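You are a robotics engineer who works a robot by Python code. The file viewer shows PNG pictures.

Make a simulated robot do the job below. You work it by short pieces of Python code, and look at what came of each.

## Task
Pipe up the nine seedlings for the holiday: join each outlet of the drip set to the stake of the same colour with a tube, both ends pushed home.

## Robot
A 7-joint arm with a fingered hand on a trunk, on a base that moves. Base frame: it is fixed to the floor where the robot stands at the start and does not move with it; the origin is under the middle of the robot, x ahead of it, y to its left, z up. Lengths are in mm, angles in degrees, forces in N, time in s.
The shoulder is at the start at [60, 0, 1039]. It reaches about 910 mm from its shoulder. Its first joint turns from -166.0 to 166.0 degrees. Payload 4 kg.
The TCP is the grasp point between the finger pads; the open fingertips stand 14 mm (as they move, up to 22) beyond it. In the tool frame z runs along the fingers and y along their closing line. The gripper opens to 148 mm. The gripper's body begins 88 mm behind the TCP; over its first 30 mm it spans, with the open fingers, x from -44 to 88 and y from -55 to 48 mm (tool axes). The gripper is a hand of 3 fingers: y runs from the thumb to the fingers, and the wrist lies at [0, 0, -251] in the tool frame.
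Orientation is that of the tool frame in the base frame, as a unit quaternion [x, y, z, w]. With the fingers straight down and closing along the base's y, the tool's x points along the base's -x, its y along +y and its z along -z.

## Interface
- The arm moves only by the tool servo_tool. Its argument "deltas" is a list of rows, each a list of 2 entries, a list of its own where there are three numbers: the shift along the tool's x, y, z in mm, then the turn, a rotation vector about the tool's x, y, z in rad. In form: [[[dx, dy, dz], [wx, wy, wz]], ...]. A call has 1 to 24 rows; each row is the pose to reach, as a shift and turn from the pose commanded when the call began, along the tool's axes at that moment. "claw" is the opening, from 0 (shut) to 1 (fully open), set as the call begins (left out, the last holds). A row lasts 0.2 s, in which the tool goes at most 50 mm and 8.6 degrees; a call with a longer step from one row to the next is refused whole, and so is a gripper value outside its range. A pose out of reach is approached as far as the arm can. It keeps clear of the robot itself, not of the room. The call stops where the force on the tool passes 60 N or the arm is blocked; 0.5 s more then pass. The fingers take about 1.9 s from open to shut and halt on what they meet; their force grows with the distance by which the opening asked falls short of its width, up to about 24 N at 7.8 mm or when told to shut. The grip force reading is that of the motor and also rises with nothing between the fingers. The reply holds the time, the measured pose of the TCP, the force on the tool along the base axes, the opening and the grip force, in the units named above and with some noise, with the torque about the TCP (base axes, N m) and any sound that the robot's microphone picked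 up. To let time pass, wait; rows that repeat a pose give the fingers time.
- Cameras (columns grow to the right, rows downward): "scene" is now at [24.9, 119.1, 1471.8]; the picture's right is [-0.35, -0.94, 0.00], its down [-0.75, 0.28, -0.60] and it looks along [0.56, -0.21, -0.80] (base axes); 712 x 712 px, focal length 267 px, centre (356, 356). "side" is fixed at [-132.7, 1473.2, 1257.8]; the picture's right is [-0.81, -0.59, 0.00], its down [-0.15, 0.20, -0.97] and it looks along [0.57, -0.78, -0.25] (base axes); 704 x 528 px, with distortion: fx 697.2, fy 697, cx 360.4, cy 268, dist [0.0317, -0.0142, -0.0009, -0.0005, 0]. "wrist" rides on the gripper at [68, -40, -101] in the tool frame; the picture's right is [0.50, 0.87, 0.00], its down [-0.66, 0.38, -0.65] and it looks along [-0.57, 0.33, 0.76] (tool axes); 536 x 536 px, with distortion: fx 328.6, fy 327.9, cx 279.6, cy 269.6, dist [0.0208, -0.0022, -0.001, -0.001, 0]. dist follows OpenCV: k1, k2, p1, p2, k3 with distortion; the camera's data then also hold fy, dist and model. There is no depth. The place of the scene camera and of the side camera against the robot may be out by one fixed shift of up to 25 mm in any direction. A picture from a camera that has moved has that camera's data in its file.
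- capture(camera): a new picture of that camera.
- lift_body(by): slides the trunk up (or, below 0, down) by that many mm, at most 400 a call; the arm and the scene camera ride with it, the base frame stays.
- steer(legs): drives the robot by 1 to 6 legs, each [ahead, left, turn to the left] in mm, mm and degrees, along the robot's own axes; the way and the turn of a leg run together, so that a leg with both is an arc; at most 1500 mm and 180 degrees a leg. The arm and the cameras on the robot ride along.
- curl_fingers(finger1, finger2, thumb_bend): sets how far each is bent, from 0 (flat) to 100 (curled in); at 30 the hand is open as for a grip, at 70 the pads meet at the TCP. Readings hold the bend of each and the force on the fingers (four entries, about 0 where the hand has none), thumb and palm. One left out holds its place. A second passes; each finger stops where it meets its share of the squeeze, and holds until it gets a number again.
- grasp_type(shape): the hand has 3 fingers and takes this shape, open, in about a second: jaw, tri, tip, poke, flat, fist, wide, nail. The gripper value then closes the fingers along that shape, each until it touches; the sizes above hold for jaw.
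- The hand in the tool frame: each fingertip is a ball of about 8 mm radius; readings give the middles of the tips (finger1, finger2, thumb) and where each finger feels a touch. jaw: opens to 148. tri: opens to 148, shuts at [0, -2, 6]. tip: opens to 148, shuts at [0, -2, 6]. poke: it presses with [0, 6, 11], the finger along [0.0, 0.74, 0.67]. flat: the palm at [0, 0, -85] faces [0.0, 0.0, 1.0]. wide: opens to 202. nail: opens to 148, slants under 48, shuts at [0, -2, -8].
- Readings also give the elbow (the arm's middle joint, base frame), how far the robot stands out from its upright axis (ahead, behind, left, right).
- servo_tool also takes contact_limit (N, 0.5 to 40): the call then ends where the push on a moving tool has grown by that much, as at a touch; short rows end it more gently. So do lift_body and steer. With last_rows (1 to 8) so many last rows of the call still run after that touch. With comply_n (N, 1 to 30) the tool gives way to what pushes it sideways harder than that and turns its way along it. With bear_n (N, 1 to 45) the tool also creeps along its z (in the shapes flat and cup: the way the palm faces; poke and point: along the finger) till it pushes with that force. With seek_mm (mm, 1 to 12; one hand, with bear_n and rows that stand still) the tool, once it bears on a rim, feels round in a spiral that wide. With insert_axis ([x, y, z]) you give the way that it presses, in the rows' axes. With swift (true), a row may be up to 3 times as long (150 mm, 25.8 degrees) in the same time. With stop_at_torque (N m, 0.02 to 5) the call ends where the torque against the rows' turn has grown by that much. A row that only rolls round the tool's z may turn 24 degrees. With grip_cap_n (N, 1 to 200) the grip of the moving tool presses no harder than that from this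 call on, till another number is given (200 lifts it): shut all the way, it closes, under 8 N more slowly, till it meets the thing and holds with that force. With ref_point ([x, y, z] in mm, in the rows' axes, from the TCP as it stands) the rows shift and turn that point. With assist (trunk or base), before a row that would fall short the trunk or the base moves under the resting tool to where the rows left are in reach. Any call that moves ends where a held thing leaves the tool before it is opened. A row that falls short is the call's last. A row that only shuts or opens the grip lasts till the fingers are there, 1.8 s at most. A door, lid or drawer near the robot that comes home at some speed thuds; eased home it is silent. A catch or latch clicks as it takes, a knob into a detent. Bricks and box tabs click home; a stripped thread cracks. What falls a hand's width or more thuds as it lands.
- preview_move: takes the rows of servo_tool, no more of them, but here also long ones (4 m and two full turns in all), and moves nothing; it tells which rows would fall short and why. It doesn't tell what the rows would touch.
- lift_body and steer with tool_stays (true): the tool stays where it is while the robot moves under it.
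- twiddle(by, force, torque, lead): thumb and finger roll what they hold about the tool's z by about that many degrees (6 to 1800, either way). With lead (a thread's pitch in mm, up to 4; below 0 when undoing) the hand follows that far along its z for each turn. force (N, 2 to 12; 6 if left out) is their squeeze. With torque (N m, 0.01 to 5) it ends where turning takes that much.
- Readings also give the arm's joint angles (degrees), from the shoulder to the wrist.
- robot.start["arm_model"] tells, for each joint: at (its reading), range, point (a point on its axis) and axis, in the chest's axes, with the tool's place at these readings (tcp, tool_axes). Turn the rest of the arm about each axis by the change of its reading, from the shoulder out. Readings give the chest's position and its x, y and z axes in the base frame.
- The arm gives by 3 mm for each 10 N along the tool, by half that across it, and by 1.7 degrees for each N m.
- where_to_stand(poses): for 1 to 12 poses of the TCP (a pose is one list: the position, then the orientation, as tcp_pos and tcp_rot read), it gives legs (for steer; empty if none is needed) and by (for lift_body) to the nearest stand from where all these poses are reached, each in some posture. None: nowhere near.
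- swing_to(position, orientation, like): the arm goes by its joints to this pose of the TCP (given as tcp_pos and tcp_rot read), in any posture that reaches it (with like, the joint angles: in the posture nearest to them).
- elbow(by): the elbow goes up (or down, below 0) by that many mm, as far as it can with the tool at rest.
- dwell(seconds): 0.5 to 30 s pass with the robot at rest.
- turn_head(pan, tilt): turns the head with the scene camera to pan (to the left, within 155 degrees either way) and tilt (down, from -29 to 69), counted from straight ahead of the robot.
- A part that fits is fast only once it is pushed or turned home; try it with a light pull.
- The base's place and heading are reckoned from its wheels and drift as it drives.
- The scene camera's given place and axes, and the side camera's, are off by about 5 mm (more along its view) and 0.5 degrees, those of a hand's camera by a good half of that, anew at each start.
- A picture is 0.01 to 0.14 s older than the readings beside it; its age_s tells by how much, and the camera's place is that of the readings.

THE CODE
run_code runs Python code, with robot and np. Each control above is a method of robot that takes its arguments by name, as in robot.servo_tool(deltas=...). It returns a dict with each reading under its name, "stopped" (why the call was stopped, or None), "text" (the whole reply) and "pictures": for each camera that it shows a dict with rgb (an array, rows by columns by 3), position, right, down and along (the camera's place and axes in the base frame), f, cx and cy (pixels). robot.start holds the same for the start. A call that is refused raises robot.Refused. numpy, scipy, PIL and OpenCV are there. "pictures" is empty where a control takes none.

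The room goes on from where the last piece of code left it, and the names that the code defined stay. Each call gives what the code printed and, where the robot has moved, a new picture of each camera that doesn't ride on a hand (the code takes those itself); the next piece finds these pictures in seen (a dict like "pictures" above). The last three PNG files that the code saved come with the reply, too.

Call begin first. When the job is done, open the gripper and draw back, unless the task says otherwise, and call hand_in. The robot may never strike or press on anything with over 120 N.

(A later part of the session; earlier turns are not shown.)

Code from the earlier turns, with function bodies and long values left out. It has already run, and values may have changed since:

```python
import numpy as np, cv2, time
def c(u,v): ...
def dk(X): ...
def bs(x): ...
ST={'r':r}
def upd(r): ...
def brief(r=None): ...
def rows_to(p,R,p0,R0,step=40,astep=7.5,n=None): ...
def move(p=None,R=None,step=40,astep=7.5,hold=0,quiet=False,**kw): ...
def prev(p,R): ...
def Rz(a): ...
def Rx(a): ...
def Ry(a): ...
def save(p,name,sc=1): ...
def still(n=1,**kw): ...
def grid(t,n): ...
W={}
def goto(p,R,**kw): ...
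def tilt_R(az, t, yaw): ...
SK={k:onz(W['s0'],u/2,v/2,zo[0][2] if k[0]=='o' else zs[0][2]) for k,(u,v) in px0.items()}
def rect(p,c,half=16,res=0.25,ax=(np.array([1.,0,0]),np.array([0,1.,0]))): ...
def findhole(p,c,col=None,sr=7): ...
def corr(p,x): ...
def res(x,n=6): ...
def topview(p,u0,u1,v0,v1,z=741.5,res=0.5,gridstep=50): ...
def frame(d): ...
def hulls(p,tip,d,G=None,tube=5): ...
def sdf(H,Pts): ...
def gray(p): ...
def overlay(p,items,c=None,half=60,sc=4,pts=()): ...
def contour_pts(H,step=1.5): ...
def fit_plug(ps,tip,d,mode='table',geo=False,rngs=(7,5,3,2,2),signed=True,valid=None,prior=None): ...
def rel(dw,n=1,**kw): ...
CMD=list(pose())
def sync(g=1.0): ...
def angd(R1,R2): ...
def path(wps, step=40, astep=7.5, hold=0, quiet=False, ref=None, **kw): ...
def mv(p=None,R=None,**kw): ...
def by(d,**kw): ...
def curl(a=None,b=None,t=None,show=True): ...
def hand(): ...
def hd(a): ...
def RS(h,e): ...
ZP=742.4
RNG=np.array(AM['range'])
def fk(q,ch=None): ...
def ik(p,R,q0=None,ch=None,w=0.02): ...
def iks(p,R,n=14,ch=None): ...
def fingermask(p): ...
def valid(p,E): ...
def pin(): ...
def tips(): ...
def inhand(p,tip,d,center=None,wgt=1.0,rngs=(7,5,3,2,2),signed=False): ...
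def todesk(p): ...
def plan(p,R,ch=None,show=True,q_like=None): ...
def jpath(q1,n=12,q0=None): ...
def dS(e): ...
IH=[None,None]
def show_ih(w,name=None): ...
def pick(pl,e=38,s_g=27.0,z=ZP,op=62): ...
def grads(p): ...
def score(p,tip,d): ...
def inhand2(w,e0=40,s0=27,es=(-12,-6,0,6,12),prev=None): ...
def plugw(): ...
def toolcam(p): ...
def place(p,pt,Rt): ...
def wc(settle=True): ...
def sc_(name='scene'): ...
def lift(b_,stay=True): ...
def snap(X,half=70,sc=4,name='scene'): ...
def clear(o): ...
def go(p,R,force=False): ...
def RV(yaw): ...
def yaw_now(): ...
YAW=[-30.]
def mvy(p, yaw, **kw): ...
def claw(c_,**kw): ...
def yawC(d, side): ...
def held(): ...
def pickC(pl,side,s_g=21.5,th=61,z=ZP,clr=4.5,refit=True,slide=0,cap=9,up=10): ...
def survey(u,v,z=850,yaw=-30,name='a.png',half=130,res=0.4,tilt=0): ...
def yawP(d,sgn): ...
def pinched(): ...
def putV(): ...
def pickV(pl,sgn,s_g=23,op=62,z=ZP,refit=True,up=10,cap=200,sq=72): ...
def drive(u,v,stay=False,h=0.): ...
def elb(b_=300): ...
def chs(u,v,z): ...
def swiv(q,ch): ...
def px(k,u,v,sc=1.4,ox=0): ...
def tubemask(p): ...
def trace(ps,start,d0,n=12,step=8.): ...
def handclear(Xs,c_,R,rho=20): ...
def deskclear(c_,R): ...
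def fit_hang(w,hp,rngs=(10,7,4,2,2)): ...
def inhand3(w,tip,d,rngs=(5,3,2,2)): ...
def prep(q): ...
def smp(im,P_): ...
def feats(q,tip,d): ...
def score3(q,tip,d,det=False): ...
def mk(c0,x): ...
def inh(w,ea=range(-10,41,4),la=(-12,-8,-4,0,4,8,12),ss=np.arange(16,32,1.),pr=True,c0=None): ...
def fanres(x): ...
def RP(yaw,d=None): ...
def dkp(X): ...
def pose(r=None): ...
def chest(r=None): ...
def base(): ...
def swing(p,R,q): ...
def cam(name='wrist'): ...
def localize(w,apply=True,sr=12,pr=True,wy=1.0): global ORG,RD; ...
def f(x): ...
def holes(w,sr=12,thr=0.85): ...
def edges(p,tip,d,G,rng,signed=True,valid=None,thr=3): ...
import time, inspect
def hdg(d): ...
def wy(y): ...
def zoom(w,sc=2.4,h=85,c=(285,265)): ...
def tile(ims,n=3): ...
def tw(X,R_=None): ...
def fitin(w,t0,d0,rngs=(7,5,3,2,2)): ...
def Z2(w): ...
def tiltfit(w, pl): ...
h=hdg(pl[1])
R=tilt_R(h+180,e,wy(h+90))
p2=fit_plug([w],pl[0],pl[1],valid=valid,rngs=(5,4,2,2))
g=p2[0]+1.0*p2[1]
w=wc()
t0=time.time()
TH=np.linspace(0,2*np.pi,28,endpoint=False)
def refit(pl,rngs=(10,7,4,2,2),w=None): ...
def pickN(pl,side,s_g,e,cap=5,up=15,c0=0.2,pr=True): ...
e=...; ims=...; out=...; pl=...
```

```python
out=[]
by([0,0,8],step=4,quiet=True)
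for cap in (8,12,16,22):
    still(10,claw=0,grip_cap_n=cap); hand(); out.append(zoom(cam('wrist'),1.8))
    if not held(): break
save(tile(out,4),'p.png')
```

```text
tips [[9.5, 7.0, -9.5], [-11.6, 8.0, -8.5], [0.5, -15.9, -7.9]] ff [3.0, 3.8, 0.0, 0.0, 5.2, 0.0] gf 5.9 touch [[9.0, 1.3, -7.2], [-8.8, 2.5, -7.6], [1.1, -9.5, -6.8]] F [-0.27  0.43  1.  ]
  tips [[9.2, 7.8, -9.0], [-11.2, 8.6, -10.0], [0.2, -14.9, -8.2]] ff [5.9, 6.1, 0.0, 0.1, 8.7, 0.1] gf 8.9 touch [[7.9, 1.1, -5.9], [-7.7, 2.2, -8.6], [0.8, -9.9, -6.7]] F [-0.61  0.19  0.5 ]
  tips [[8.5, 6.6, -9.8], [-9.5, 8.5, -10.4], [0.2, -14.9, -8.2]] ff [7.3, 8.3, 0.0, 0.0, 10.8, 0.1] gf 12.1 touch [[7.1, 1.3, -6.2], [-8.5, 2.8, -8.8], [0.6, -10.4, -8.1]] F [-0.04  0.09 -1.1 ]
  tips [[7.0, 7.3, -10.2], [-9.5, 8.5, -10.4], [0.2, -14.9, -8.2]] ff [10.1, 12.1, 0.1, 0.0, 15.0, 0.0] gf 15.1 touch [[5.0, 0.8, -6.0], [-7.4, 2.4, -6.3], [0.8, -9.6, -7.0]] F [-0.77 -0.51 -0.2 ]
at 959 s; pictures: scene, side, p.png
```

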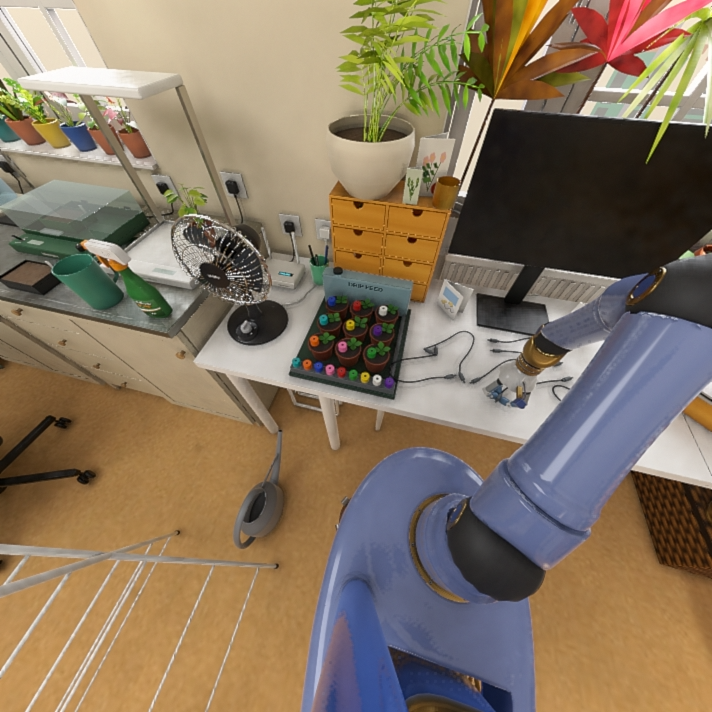

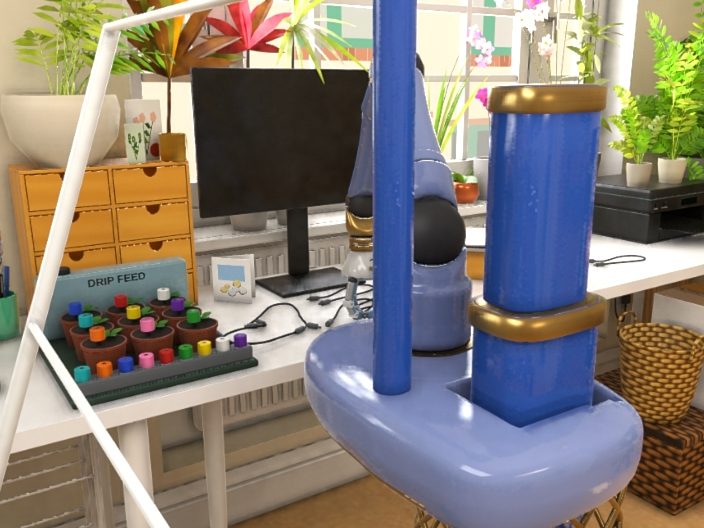

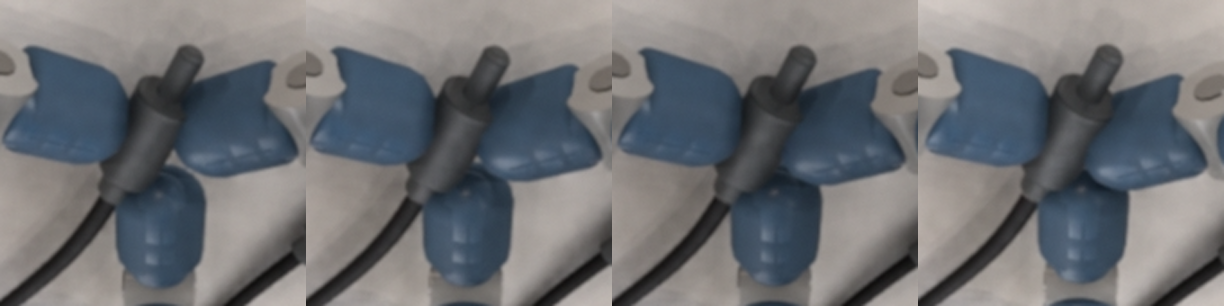

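```python
print(RNG)
def putS(up=45):
    z=pose()[0][2]
    if z>748: by([0,0,746-z],step=8,quiet=True)
    by([0,0,735-CMD[0][2]],step=1.5,contact_limit=2,quiet=True)
    claw(0.22,grip_cap_n=200); sync()
    for k in range(2):
        r=by([0,0,738+up-CMD[0][2]],step=15,quiet=True)
        if not r['stopped']: break
def frV(var):
    return (hd(0),hd(270)) if var==0 else (hd(300),hd(30))
def yawS(h,var,near=-88):
    y=h+180 if var==0 else h+120
    return (y-near+180)%360-180+near
def pickS(pl,var,s_g=21.5,e=6,cap=5,up=12,c0=0.2,near=-88,zc=775):
    ex,es=frV(var); ref=4*es+[0,0,-8]
    h=hdg(pl[1]); yaw=yawS(h,var,near); g=pl[0]-s_g*pl[1]
    if CMD[0][2]<zc-3: by([0,0,zc-CMD[0][2]],quiet=True)
    if ST['r']['shape']!='nail': upd(robot.grasp_type(shape='nail'))
    r=mvy(np.r_[g[:2],max(CMD[0][2],zc)],yaw,quiet=True,claw=0.3,grip_cap_n=200)
    if r['stopped']: return None
    mv(np.r_[g[:2],zc],quiet=True)
    p2,w=refit(pl); print('refit',p2[0]-pl[0],round(hdg(p2[1]),1),p2[3])
    ims=[overlay(w,[p2[:2]],half=51,sc=3)]
    if p2[3][0]>0.45 or p2[3][1][0]<45: save(tile(ims),'p.png'); print('bad fit'); return None
    h=hdg(p2[1]); yaw=yawS(h,var,yaw); YAW[0]=yaw; R=tilt_R(h+180,e,yaw); g=p2[0]-s_g*p2[1]
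    mv(np.r_[g[:2],764],R,ref=ref,quiet=True,claw=c0,step=10,hold=2)
    mv(np.r_[g[:2],753],R,ref=ref,quiet=True,step=5)
    r=path([(np.r_[g[:2],741],R)],ref=ref,step=1.0,contact_limit=2.0,quiet=True); z1=tw(ref)[2]
    ims.append(zoom(cam('wrist'),1.8))
    if z1>748: print('touch too high',z1); hand(); by([0,0,25],quiet=True); save(tile(ims),'p.png'); return None
    still(8,claw=0,grip_cap_n=cap,bear_n=2); sync(); ims.append(zoom(cam('wrist'),1.8))
    by([0,0,up],step=4,quiet=True); ims.append(zoom(cam('wrist'),1.8)); hand()
    save(tile(ims,4),'p.png')
    return held()
putS()
pl=(np.array([603,658,ZP]),hd(-62)); pl=fit_plug([W['a']],*pl,valid=valid); print(pl)
by([0,0,15],quiet=True)
print(pickS(pl,300))
```

```text
[[-164.  164.]
 [ -84.  118.]
 [-147.  147.]
 [   2.  147.]
 [-164.  164.]
 [-115.  115.]
 [-172.  172.]]
(array([603.5 , 658.63, 742.4 ]), array([ 0.46, -0.89,  0.  ]), array([10.8 , 32.3 , 38.6 ,  2.75,  6.4 ,  4.2 ]), (0.0, [83]))
refit [ 1.33 -0.57  0.  ] -62.5 (0.15, [113])
t 974.1 pos [600.44 676.54 736.12] F [-0.57  0.64  2.  ] w 29.2 gf 0.1 q [12, 42, 18, 112, -37, 30, -114] stop stopped in row 11: the force on the tool changed by as much as was asked; the commanded pose now lies on the row's line, as far along as the tool got 
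  tips [[13.5, 8.3, -7.7], [-11.4, 5.9, -8.4], [-0.3, -13.1, -7.1]] ff [5.1, 2.7, 0.1, 0.0, 3.4, 0.0] gf 4.9 touch [[8.2, 6.2, -6.7], [-7.6, 9.1, -8.6], [2.2, -8.0, -6.0]] F [-0.6  -0.66 -0.3 ]
True
at 979 s; pictures: scene, side, p.png
```

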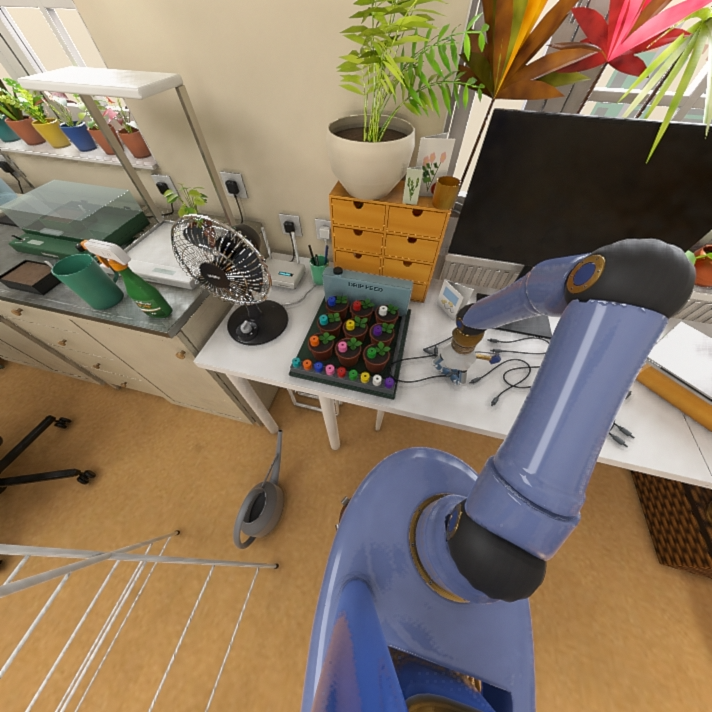

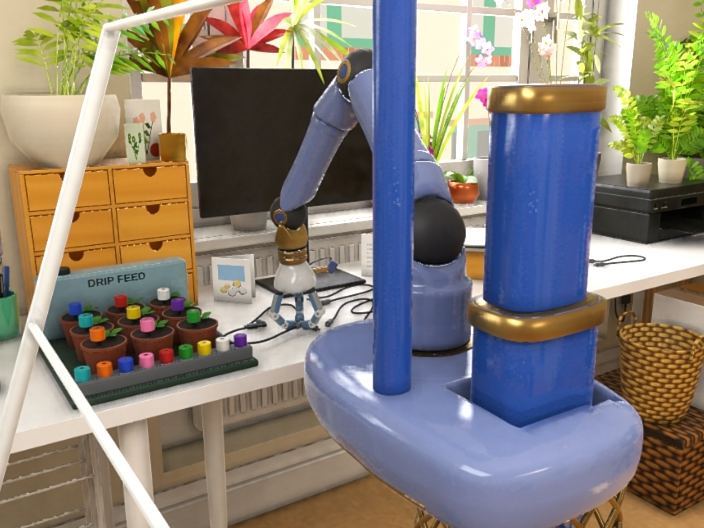

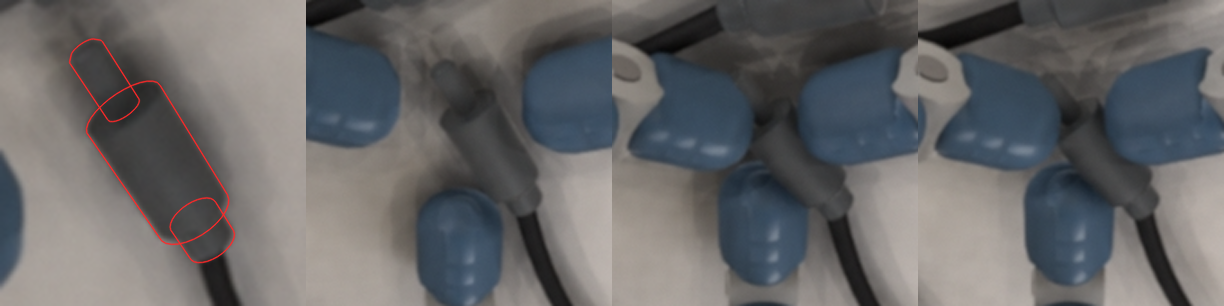

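```python
still(6,claw=0,grip_cap_n=12); hand(); z0=zoom(cam('wrist'),1.8)
R=tilt_R(-125+180,6,-5); YAW[0]=-5
mv(np.array([535,700,750.]),R,step=20,quiet=True); hand(); z1=zoom(cam('wrist'),1.8)
putS()
pl=(np.array([535,700,ZP])+21*hd(-110),hd(-110))
claw(0.4); pl,w=refit(pl,rngs=(14,10,7,4,2,2)); print(pl,hdg(pl[1]))
save(tile([z0,z1,overlay(w,[pl[:2]],half=51,sc=3)]),'p.png'); save(w,'w.png')
```

```text
tips [[13.5, 8.3, -7.7], [-10.4, 3.5, -10.3], [0.2, -10.8, -10.8]] ff [12.7, 7.6, 0.0, 0.0, 8.2, 0.1] gf 11.7 touch [[8.4, 6.0, -7.3], [-5.2, 5.2, -6.7], [3.5, -7.1, -7.4]] F [-0.23  0.88  1.4 ]
  tips [[13.4, 7.2, -8.5], [-10.4, 3.5, -10.3], [0.2, -10.8, -10.8]] ff [14.3, 9.4, 0.0, 0.0, 8.5, 0.0] gf 12.3 touch [[9.4, 5.7, -6.6], [-4.2, 5.2, -7.4], [4.0, -6.6, -5.8]] F [0.32 0.01 0.2 ]
t 986.7 pos [534.34 699.32 736.72] F [ 0.37 -0.39  0.8 ] w 10.4 gf 12.0 q [-1, 38, 6, 120, -18, 28, -63] stop stopped in row 8: the force on the tool changed by as much as was asked; the commanded pose now lies on the row's line, as far along as the tool got 
(array([526.21, 669.88, 742.4 ]), array([-0.14, -0.99,  0.  ]), array([10.8 , 32.3 , 38.6 ,  2.75,  6.4 ,  4.2 ]), (0.21, [127])) -98.3156125171885
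at 992 s; pictures: scene, side, p.png, w.png
```

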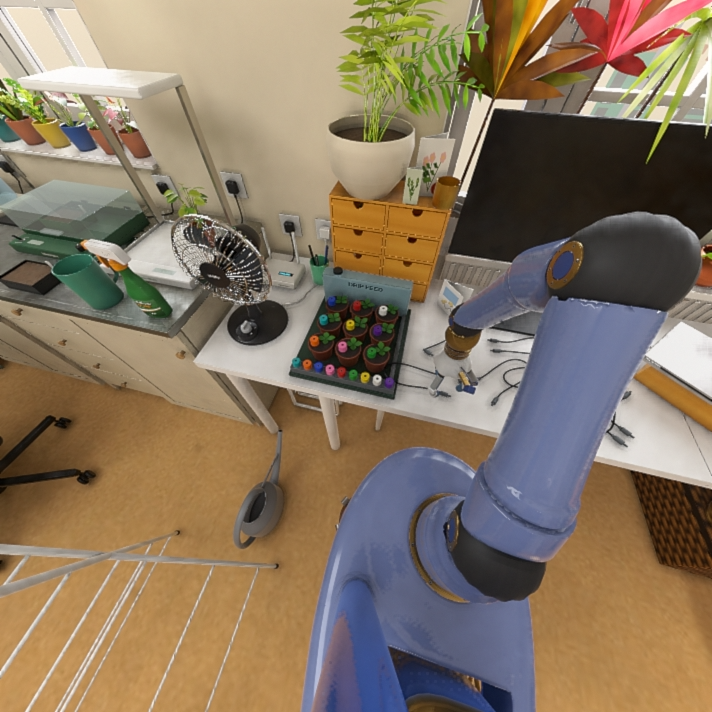

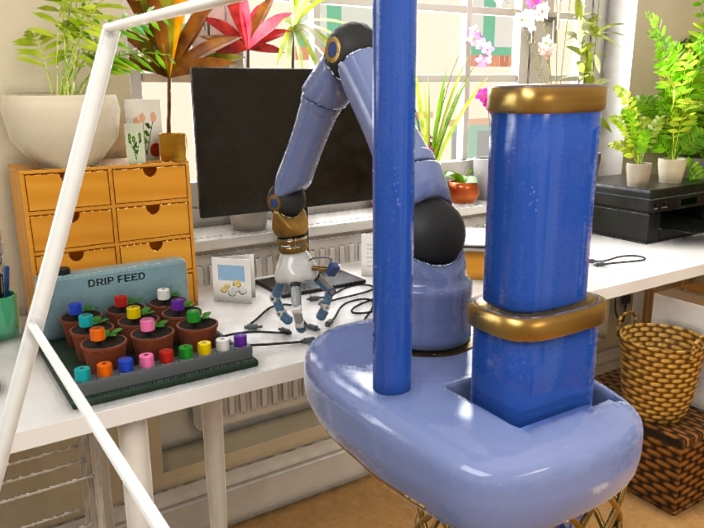

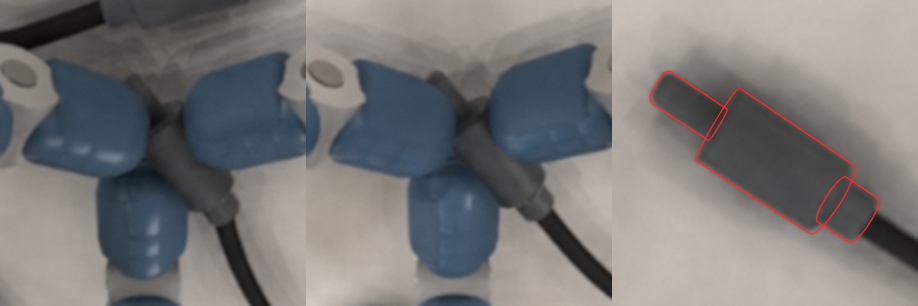

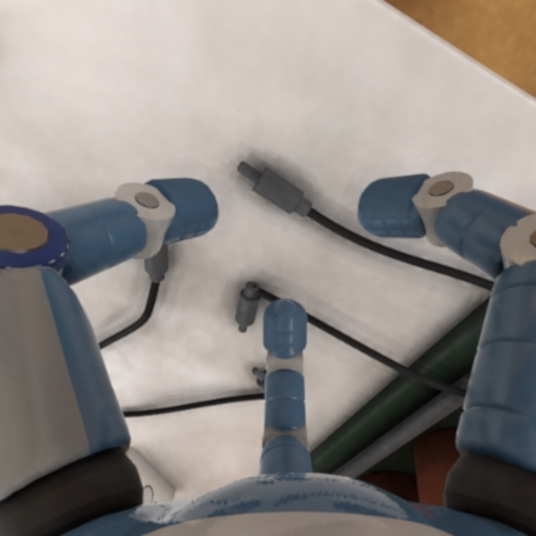

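```python
print(pickS(pl,0,s_g=20.5,near=0)); brief()
```

```text
refit [1.16 0.08 0.  ] -98.7 (0.03, [97])
t 1001.5 pos [527.07 690.1  736.22] F [0.97 0.27 1.5 ] w 29.4 gf 0.0 q [14, 38, 23, 125, -45, 28, -126] stop stopped in row 13: the force on the tool changed by as much as was asked; the commanded pose now lies on the row's line, as far along as the tool got 
  tips [[13.2, 7.9, -9.0], [-12.9, 7.3, -9.2], [0.4, -16.2, -7.8]] ff [3.0, 3.7, 0.0, 0.0, 4.7, 0.0] gf 5.0 touch [[10.9, 2.3, -4.6], [-9.9, 1.9, -8.1], [-0.1, -11.6, -6.6]] F [-0.64 -0.57  1.  ]
True
t 1006.1 pos [526.4  691.02 746.02] F [-0.64 -0.57  1.  ] w 16.3 gf 5.0 q [15, 37, 24, 125, -44, 29, -127] stop None
at 1006 s; pictures: scene, side, p.png
```

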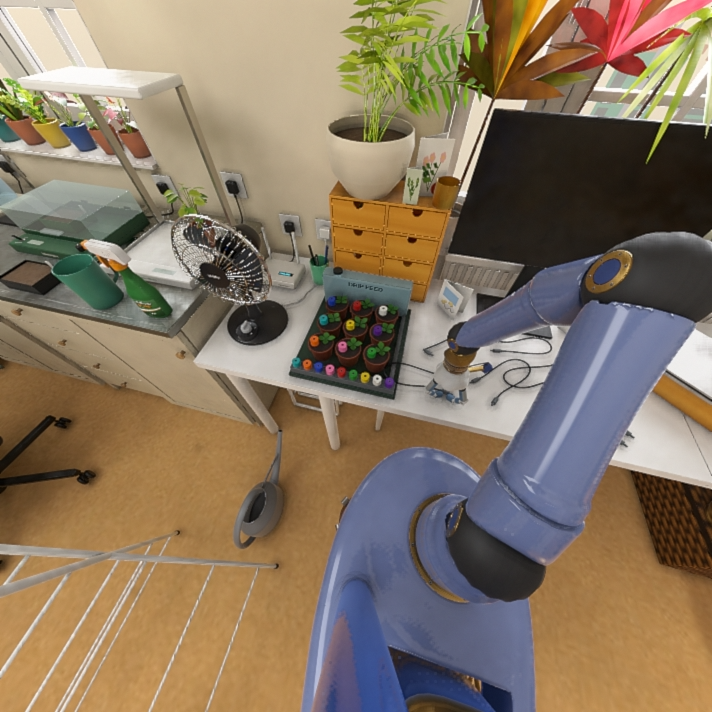

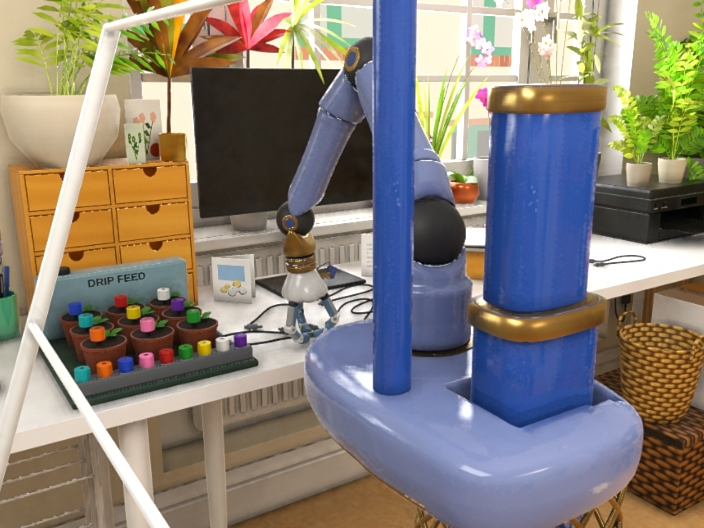

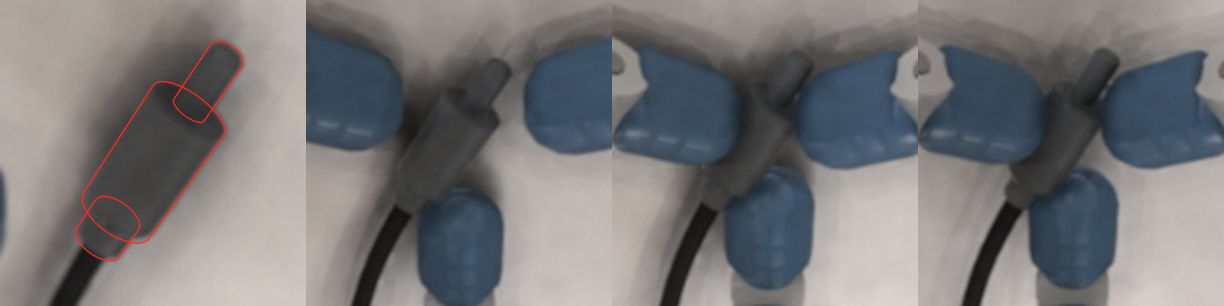

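```python
out=[]
by([0,0,8],step=4,quiet=True)
for cap in (8,12,16):
    still(8,claw=0,grip_cap_n=cap); hand(); out.append(zoom(cam('wrist'),1.8))
    if not held(): break
save(tile(out,4),'p.png')
```

```text
tips [[12.4, 6.9, -8.9], [-12.1, 7.1, -9.0], [-0.2, -16.2, -8.9]] ff [5.4, 5.4, 0.1, 0.0, 8.0, 0.0] gf 7.9 touch [[10.2, 1.2, -3.9], [-9.7, 1.6, -8.0], [-0.3, -11.0, -6.9]] F [ 0.19 -0.78 -0.8 ]
  tips [[13.5, 6.1, -9.1], [-11.5, 6.8, -8.8], [-0.2, -16.2, -8.9]] ff [7.9, 7.5, 0.1, 0.1, 10.8, 0.0] gf 12.1 touch [[9.7, 1.1, -2.4], [-9.8, 1.9, -8.4], [0.4, -10.8, -6.9]] F [ 0.01  0.54 -0.9 ]
  tips [[13.5, 6.1, -9.1], [-12.0, 7.2, -10.3], [-0.2, -16.2, -8.9]] ff [10.6, 10.7, 0.0, 0.0, 15.8, 0.0] gf 16.5 touch [[8.9, 1.7, -3.4], [-10.2, 1.5, -8.0], [-0.9, -11.8, -7.1]] F [ 0.77  0.51 -0.5 ]
at 1012 s; pictures: scene, side, p.png
```

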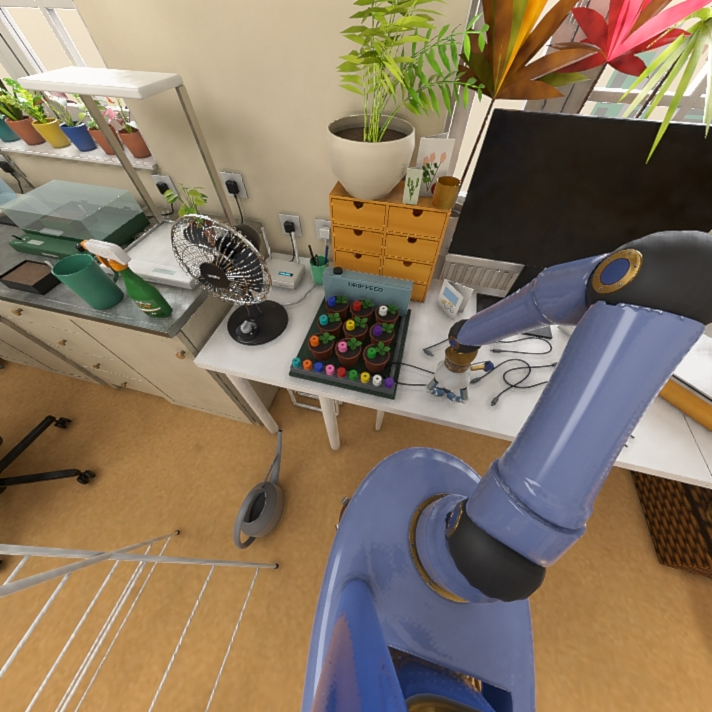

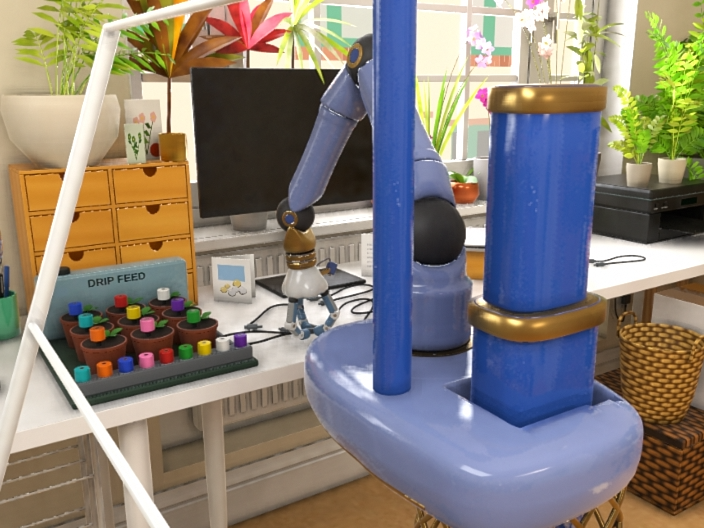

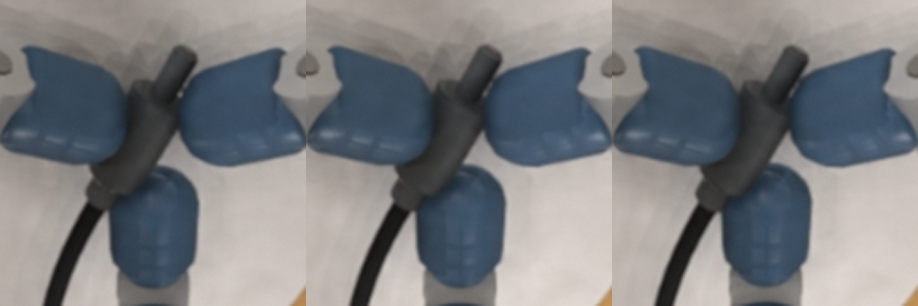

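```python
putS(up=37)
print(pickS(pl,0,s_g=24,near=0))
out=[]
by([0,0,6],step=4,quiet=True)
for cap in (8,12):
    still(6,claw=0,grip_cap_n=cap); hand(); out.append(zoom(cam('wrist'),1.8))
    if not held(): break
save(tile(out,4),'q.png')
```

```text
refit [ 2.63 -1.92  0.  ] -97.6 (0.18, [97])
t 1023.9 pos [527.99 692.17 735.42] F [0.16 0.7  1.9 ] w 29.7 gf 0.0 q [14, 38, 23, 124, -45, 29, -127] stop stopped in row 11: the force on the tool changed by as much as was asked; the commanded pose now lies on the row's line, as far along as the tool got 
  tips [[11.9, 7.5, -8.6], [-10.2, 5.5, -8.7], [0.5, -17.2, -8.9]] ff [4.2, 2.0, 0.1, 0.0, 5.7, 0.0] gf 5.3 touch [[9.5, 0.3, -3.7], [-10.7, -0.8, -7.7], [-0.1, -10.6, -7.0]] F [-0.9  -0.45  0.3 ]
True
  tips [[7.6, 7.0, -10.3], [-9.5, 6.9, -10.2], [-0.4, -15.7, -8.9]] ff [4.2, 4.3, 0.2, 0.0, 7.2, 0.0] gf 7.9 touch [[5.9, 1.3, -3.7], [-6.4, 1.6, -8.4], [0.4, -11.7, -6.9]] F [-0.01 -0.54  0.4 ]
  tips [[6.9, 8.1, -10.0], [-7.9, 6.8, -9.1], [0.1, -16.0, -8.0]] ff [5.6, 6.2, 0.0, 0.1, 9.2, 0.0] gf 8.3 touch [[4.0, 2.3, -3.7], [-6.0, 2.3, -7.6], [0.3, -10.5, -6.7]] F [-0.08 -0.35 -0.7 ]
at 1032 s; pictures: scene, side, p.png, q.png
```

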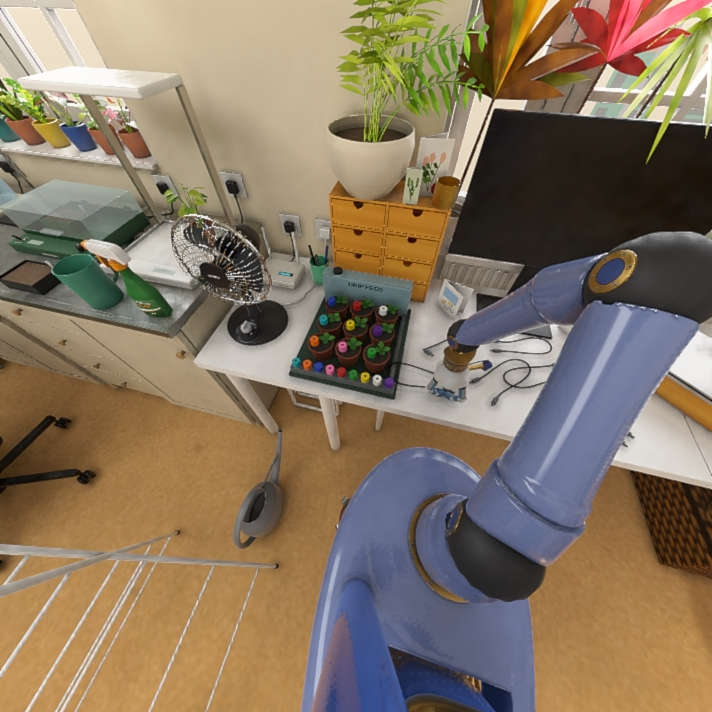

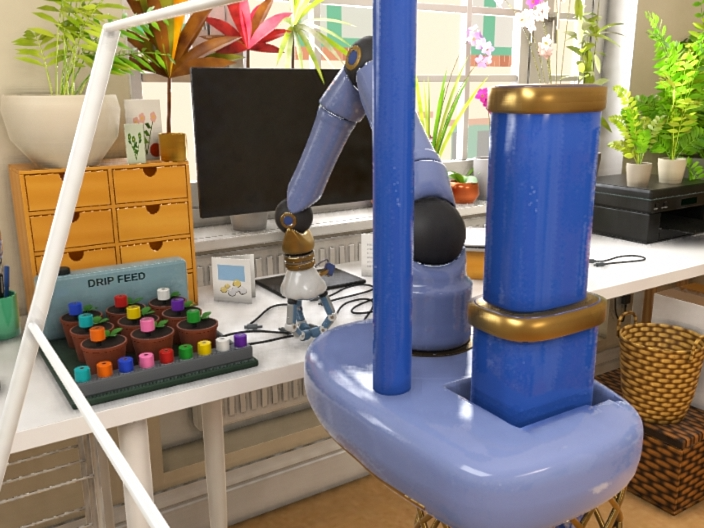

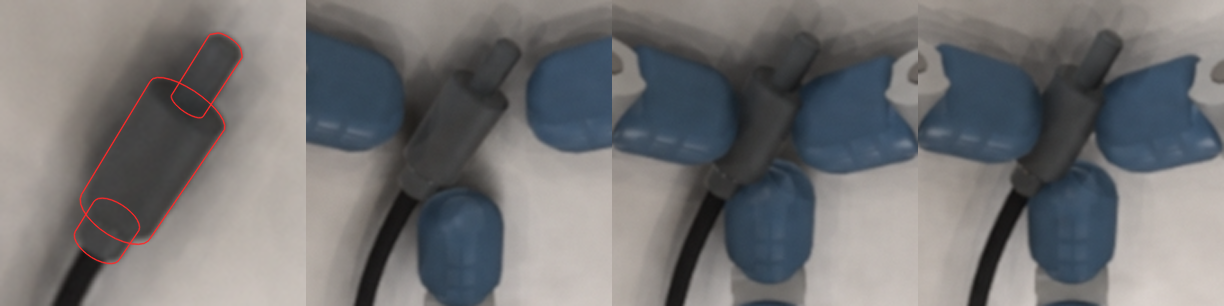

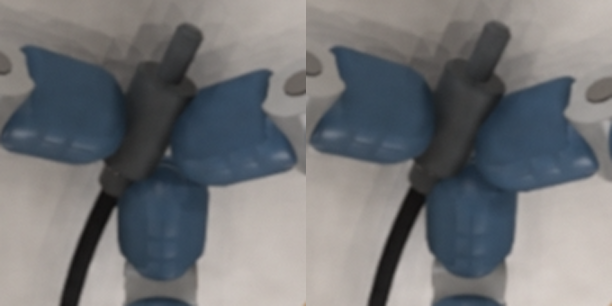

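```python
def fitin(w,t0=None,d0=None,rngs=(7,5,3,2,2),rc=13.3,pr=True):
    q=toolcam(w); q['fm']=fingermask(w); T=tips()
    def prior(t_,d_):
        X=T-t_; return 0.8*(np.linalg.norm(X-np.outer(X@d_,d_),axis=1)-rc)
    o=fit_plug([q],IH[0] if t0 is None else t0,IH[1] if d0 is None else d0,mode='free',valid=valid,signed=False,rngs=rngs,prior=prior)
    IH[:]=o[:2]; X=T-o[0]
    if pr: print('inhand tip',o[0],'d',o[1],'a',np.degrees(np.arcsin(o[1][2])).round(1),'s',(-X@o[1]).round(1),'r',np.linalg.norm(X-np.outer(X@o[1],o[1]),axis=1).round(1),o[3])
    return overlay(q,[o[:2]],c=(285,250),half=68,sc=3)
w=cam('wrist'); a=np.radians(15); d0=np.array([np.cos(a),0,np.sin(a)])
im0=fitin(w,np.array([0,-4,-5.])+24*d0,d0)
drive(130,790,stay=True)
mv(np.array([515,720,800.]),RV(60),quiet=True); YAW[0]=60
mvy([500,790,880],-20,quiet=True)
mvy([558,930,890],-90,quiet=True); hand()
w=wc(); localize(w); im1=fitin(w)
save(tile([im0,im1]),'p.png'); save(w,'w.png'); brief()
```

```text
inhand tip [24.73 -6.76  1.06] d [ 0.98 -0.13  0.16] a 9.0 s [21.1 35.3 24.4] r [14.7 10.4 13.4] (0.04, [76])
base (array([129.69, 788.87]), np.float64(-0.4522456981949894)) None
  tips [[6.0, 8.0, -8.9], [-7.9, 6.8, -9.1], [-0.2, -14.7, -8.1]] ff [9.9, 9.1, 0.1, 0.1, 13.5, 0.0] gf 8.3 touch [[3.7, 3.2, -6.0], [-4.3, 3.4, -6.8], [1.5, -9.7, -6.0]] F [-1.09  0.33 -0.1 ]
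loc n 4 shift [ 0.74 -1.09 -0.12 -0.03] res 0.1
inhand tip [28.53 -8.83 -7.77] d [ 0.99 -0.14 -0.03] a -1.9 s [24.6 38.2 27.6] r [13.7 10.8  9.9] (0.16, [67])
t 1043.9 pos [556.7  929.78 890.84] F [-0.12  1.13  1.4 ] w 9.3 gf 8.4 q [-5, 18, 20, 117, -8, 46, 28] stop None
at 1044 s; pictures: scene, side, p.png, w.png
```

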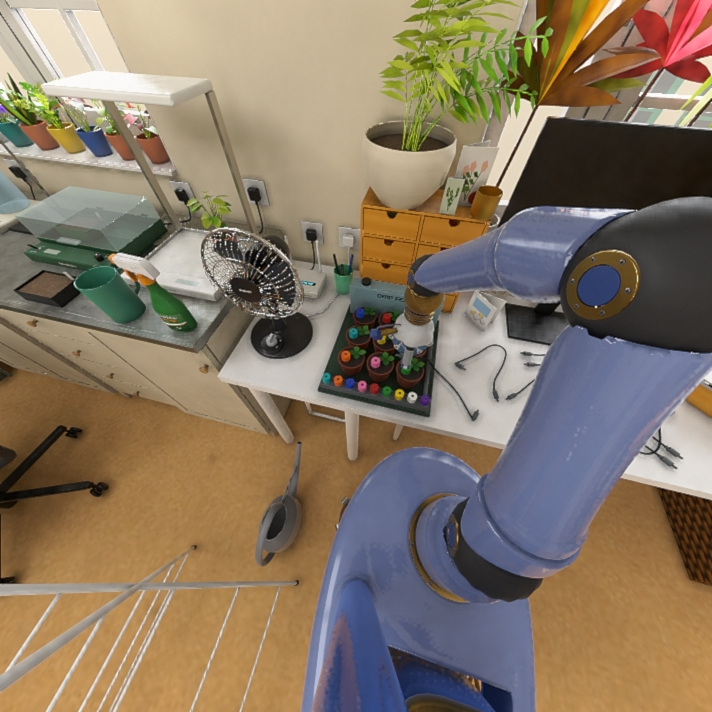

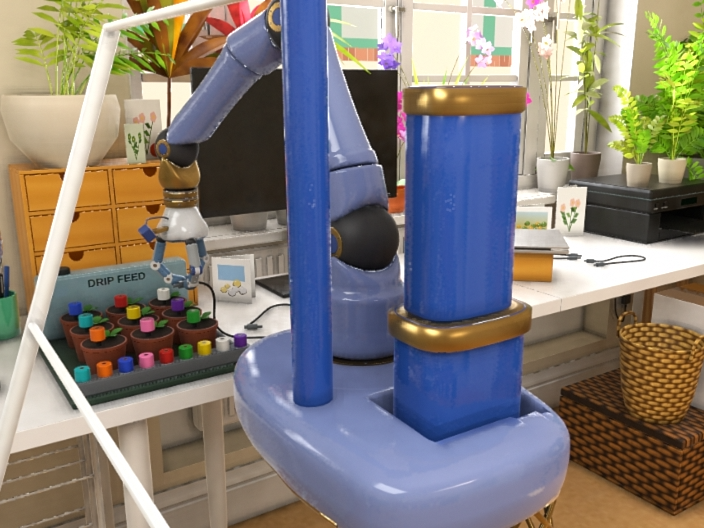

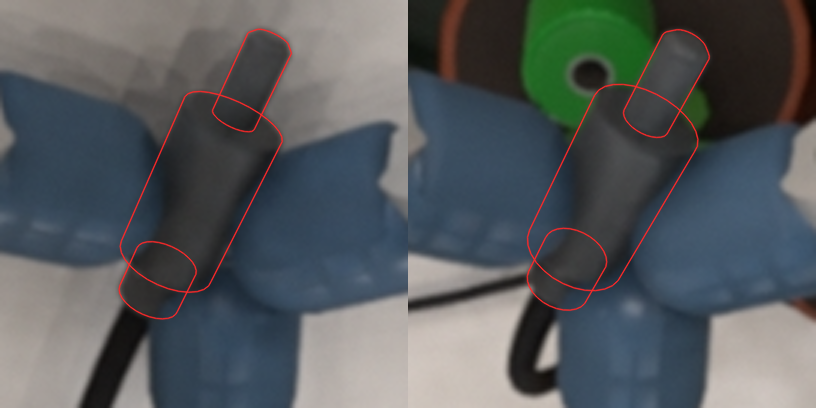

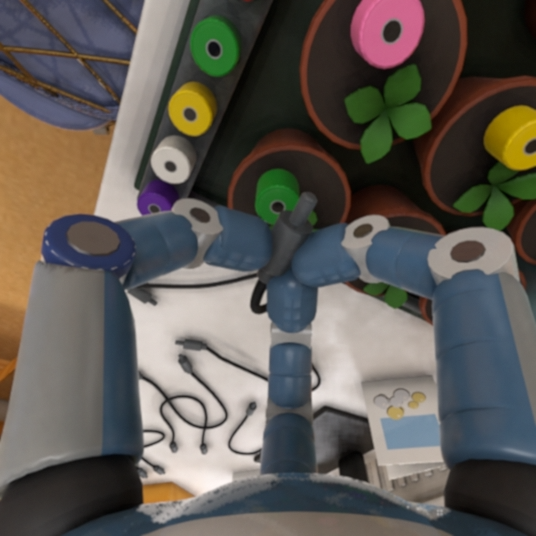

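```python
w1=w
mvy([530,950,890],-60,quiet=True); w2=wc(); localize(w2); hand()
def sweep(c,half,zs):
    o=[]
    for z in zs:
        a=topview(w1,c[0]-half,c[0]+half,c[1]-half,c[1]+half,z=z,res=0.5,gridstep=0).astype(float); b=topview(w2,c[0]-half,c[0]+half,c[1]-half,c[1]+half,z=z,res=0.5,gridstep=0).astype(float)
        o.append((a,b))
    return o
zs=np.arange(790,841,2.); o=sweep((565,1000),55,zs)
for nm,fn in (('leaf',lambda i:(i[...,1]>i[...,0]+15)&(i[...,1]>i[...,2]+25)&(i[...,1]>55)),('rim',lambda i:(i[...,0]>i[...,1]+30)&(i[...,0]>i[...,2]+35)&(i[...,0]>90)&(i[...,2]<90))):
    print(nm,[(int(z),round((fn(a)&fn(b)).sum()/max(1,(fn(a)|fn(b)).sum()),2)) for z,(a,b) in zip(zs,o)])
save(w2,'w.png'); save(tile([((a+b)/2).astype(np.uint8) for a,b in o[5:20:3]],5),'p.png')
```

```text
loc n 9 shift [-0.12 -0.2  -0.39  0.02] res 1.63
  tips [[6.0, 8.0, -8.9], [-7.9, 6.8, -9.1], [-0.2, -14.7, -8.1]] ff [8.1, 7.0, 0.0, 0.1, 10.4, 0.0] gf 8.3 touch [[2.5, 3.2, -5.4], [-6.0, 3.5, -6.5], [1.1, -9.8, -6.1]] F [-0.76  1.42 -0.4 ]
leaf [(790, np.float64(0.2)), (792, np.float64(0.2)), (794, np.float64(0.2)), (796, np.float64(0.2)), (798, np.float64(0.21)), (800, np.float64(0.22)), (802, np.float64(0.23)), (804, np.float64(0.24)), (806, np.float64(0.25)), (808, np.float64(0.26)), (810, np.float64(0.26)), (812, np.float64(0.26)), (814, np.float64(0.25)), (816, np.float64(0.24)), (818, np.float64(0.22)), (820, np.float64(0.2)), (822, np.float64(0.19)), (824, np.float64(0.17)), (826, np.float64(0.15)), (828, np.float64(0.13)), (830, np.float64(0.12)), (832, np.float64(0.1)), (834, np.float64(0.08)), (836, np.float64(0.07)), (838, np.float64(0.05)), (840, np.float64(0.04))]
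rim [(790, np.float64(0.02)), (792, np.float64(0.02)), (794, np.float64(0.05)), (796, np.float64(0.08)), (798, np.float64(0.13)), (800, np.float64(0.18)), (802, np.float64(0.23)), (804, np.float64(0.26)), (806, np.float64(0.25)), (808, np.float64(0.2)), (810, np.float64(0.14)), (812, np.float64(0.08)), (814, np.float64(0.05)), (816, np.float64(0.04)), (818, np.float64(0.03)), (820, np.float64(0.02)), (822, np.float64(0.02)), (824, np.float64(0.02)), (826, np.float64(0.02)), (828, np.float64(0.01)), (830, np.float64(0.01)), (832, np.float64(0.01)), (834, np.float64(0.01)), (836, np.float64(0.01)), (838, np.float64(0.01)), (840, np.float64(0.01))]
at 1046 s; pictures: scene, side, w.png, p.png
```

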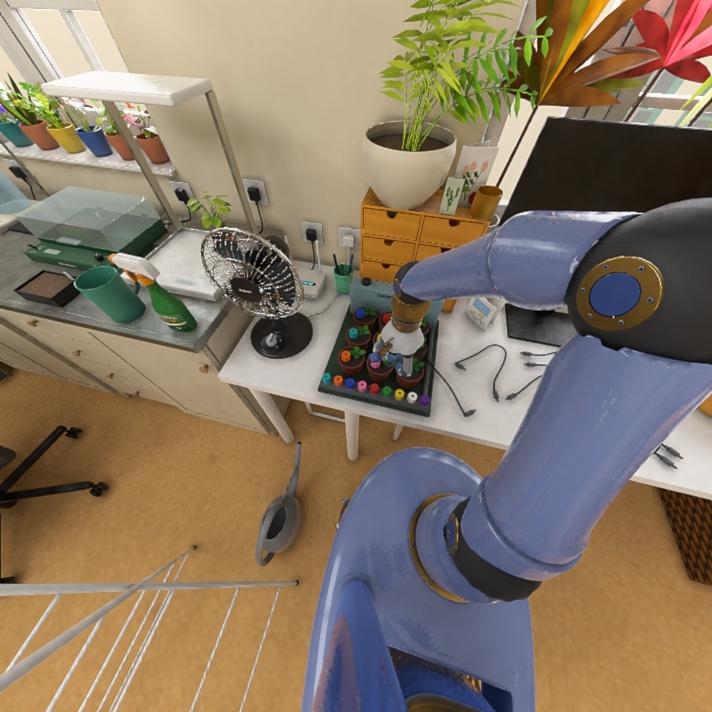

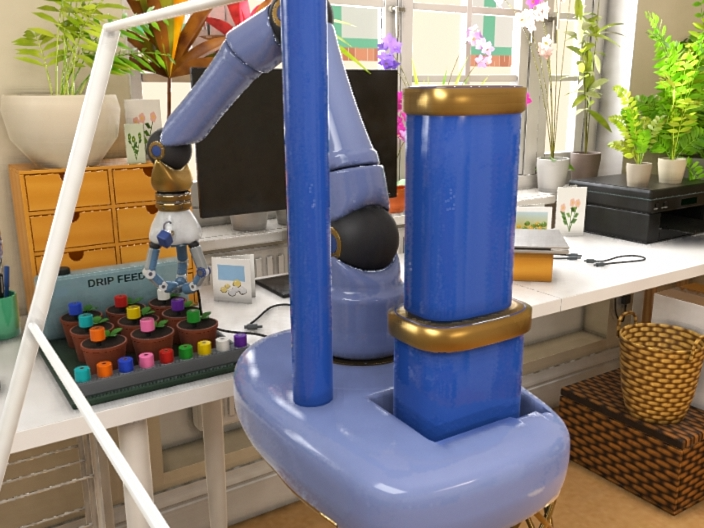

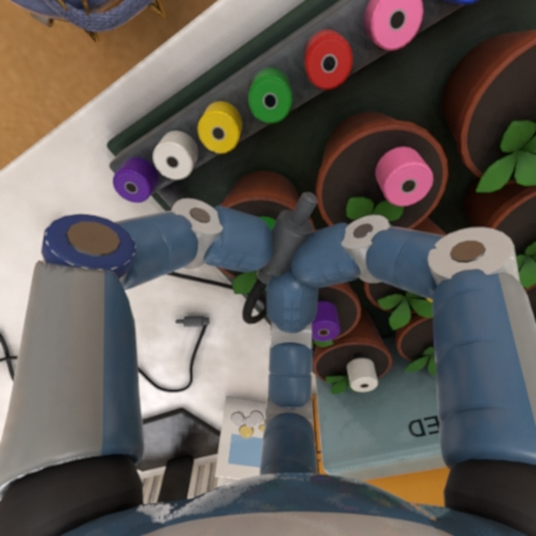

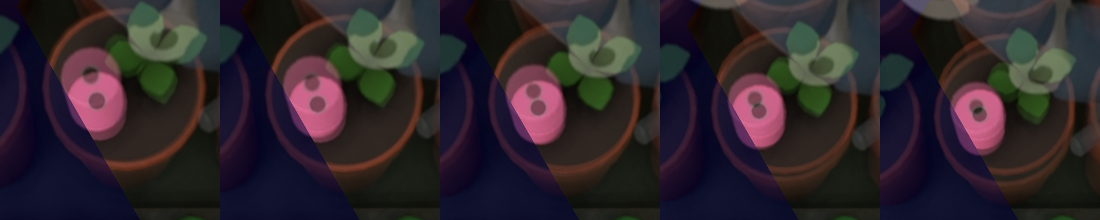

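```python
S=SK['s_green']; R=RV(-70); YAW[0]=-70
mv(S+[0,0,25],R,ref=[-21.5,-9,0],quiet=True)
mv(S+[0,0,8],R,ref=[-21.5,-9,0],step=10,quiet=True,grip_cap_n=6,claw=0); w=wc(); localize(w); hand()
out=[zoom(w,1.8)]
for L,zt in ((21,0),(20.5,-4),(20.5,-8),(20.5,-12)):
    r=mv(S,R,ref=[-L,-9,zt],step=1.5,contact_limit=6,quiet=True); print(L,zt); hand(); out.append(zoom(cam('wrist'),1.8))
    if r['stopped'] or not held(): break
save(tile(out,3),'p.png')
```

```text
loc n 7 shift [-0.29  1.25  0.39  0.  ] res 0.27
  tips [[6.7, 6.9, -9.0], [-7.9, 6.8, -9.1], [0.3, -16.0, -7.9]] ff [4.9, 4.5, 0.1, 0.1, 8.0, 0.0] gf 5.7 touch [[5.2, 1.4, -3.7], [-7.0, 1.0, -4.5], [1.3, -10.3, -5.7]] F [-0.41 -0.05  0.1 ]
21 0
  tips [[6.7, 6.9, -9.0], [-7.9, 6.8, -9.1], [0.3, -16.0, -7.9]] ff [4.8, 5.2, 0.0, 0.1, 8.6, 0.0] gf 6.0 touch [[4.7, 1.7, -3.9], [-5.9, 0.5, -4.3], [0.5, -9.8, -5.8]] F [ 0.39 -0.17  1.7 ]
t 1051.5 pos [559.5  942.53 839.15] F [-1.1  -0.21  3.2 ] w 10.1 gf 6.4 q [-6, 25, 21, 117, -14, 40, 15] stop stopped in row 3: the force on the tool changed by as much as was asked; the commanded pose now lies on the row's line, as far along as the tool got 
20.5 -4
  tips [[6.7, 6.9, -9.0], [-7.9, 6.8, -9.1], [-0.1, -14.5, -8.0]] ff [4.8, 6.3, 0.1, 0.0, 9.2, 0.1] gf 6.4 touch [[5.3, 1.7, -3.3], [-7.3, 1.1, -4.5], [0.9, -10.3, -6.6]] F [-1.1  -0.21  3.2 ]
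at 1051 s; pictures: scene, side, p.png
```

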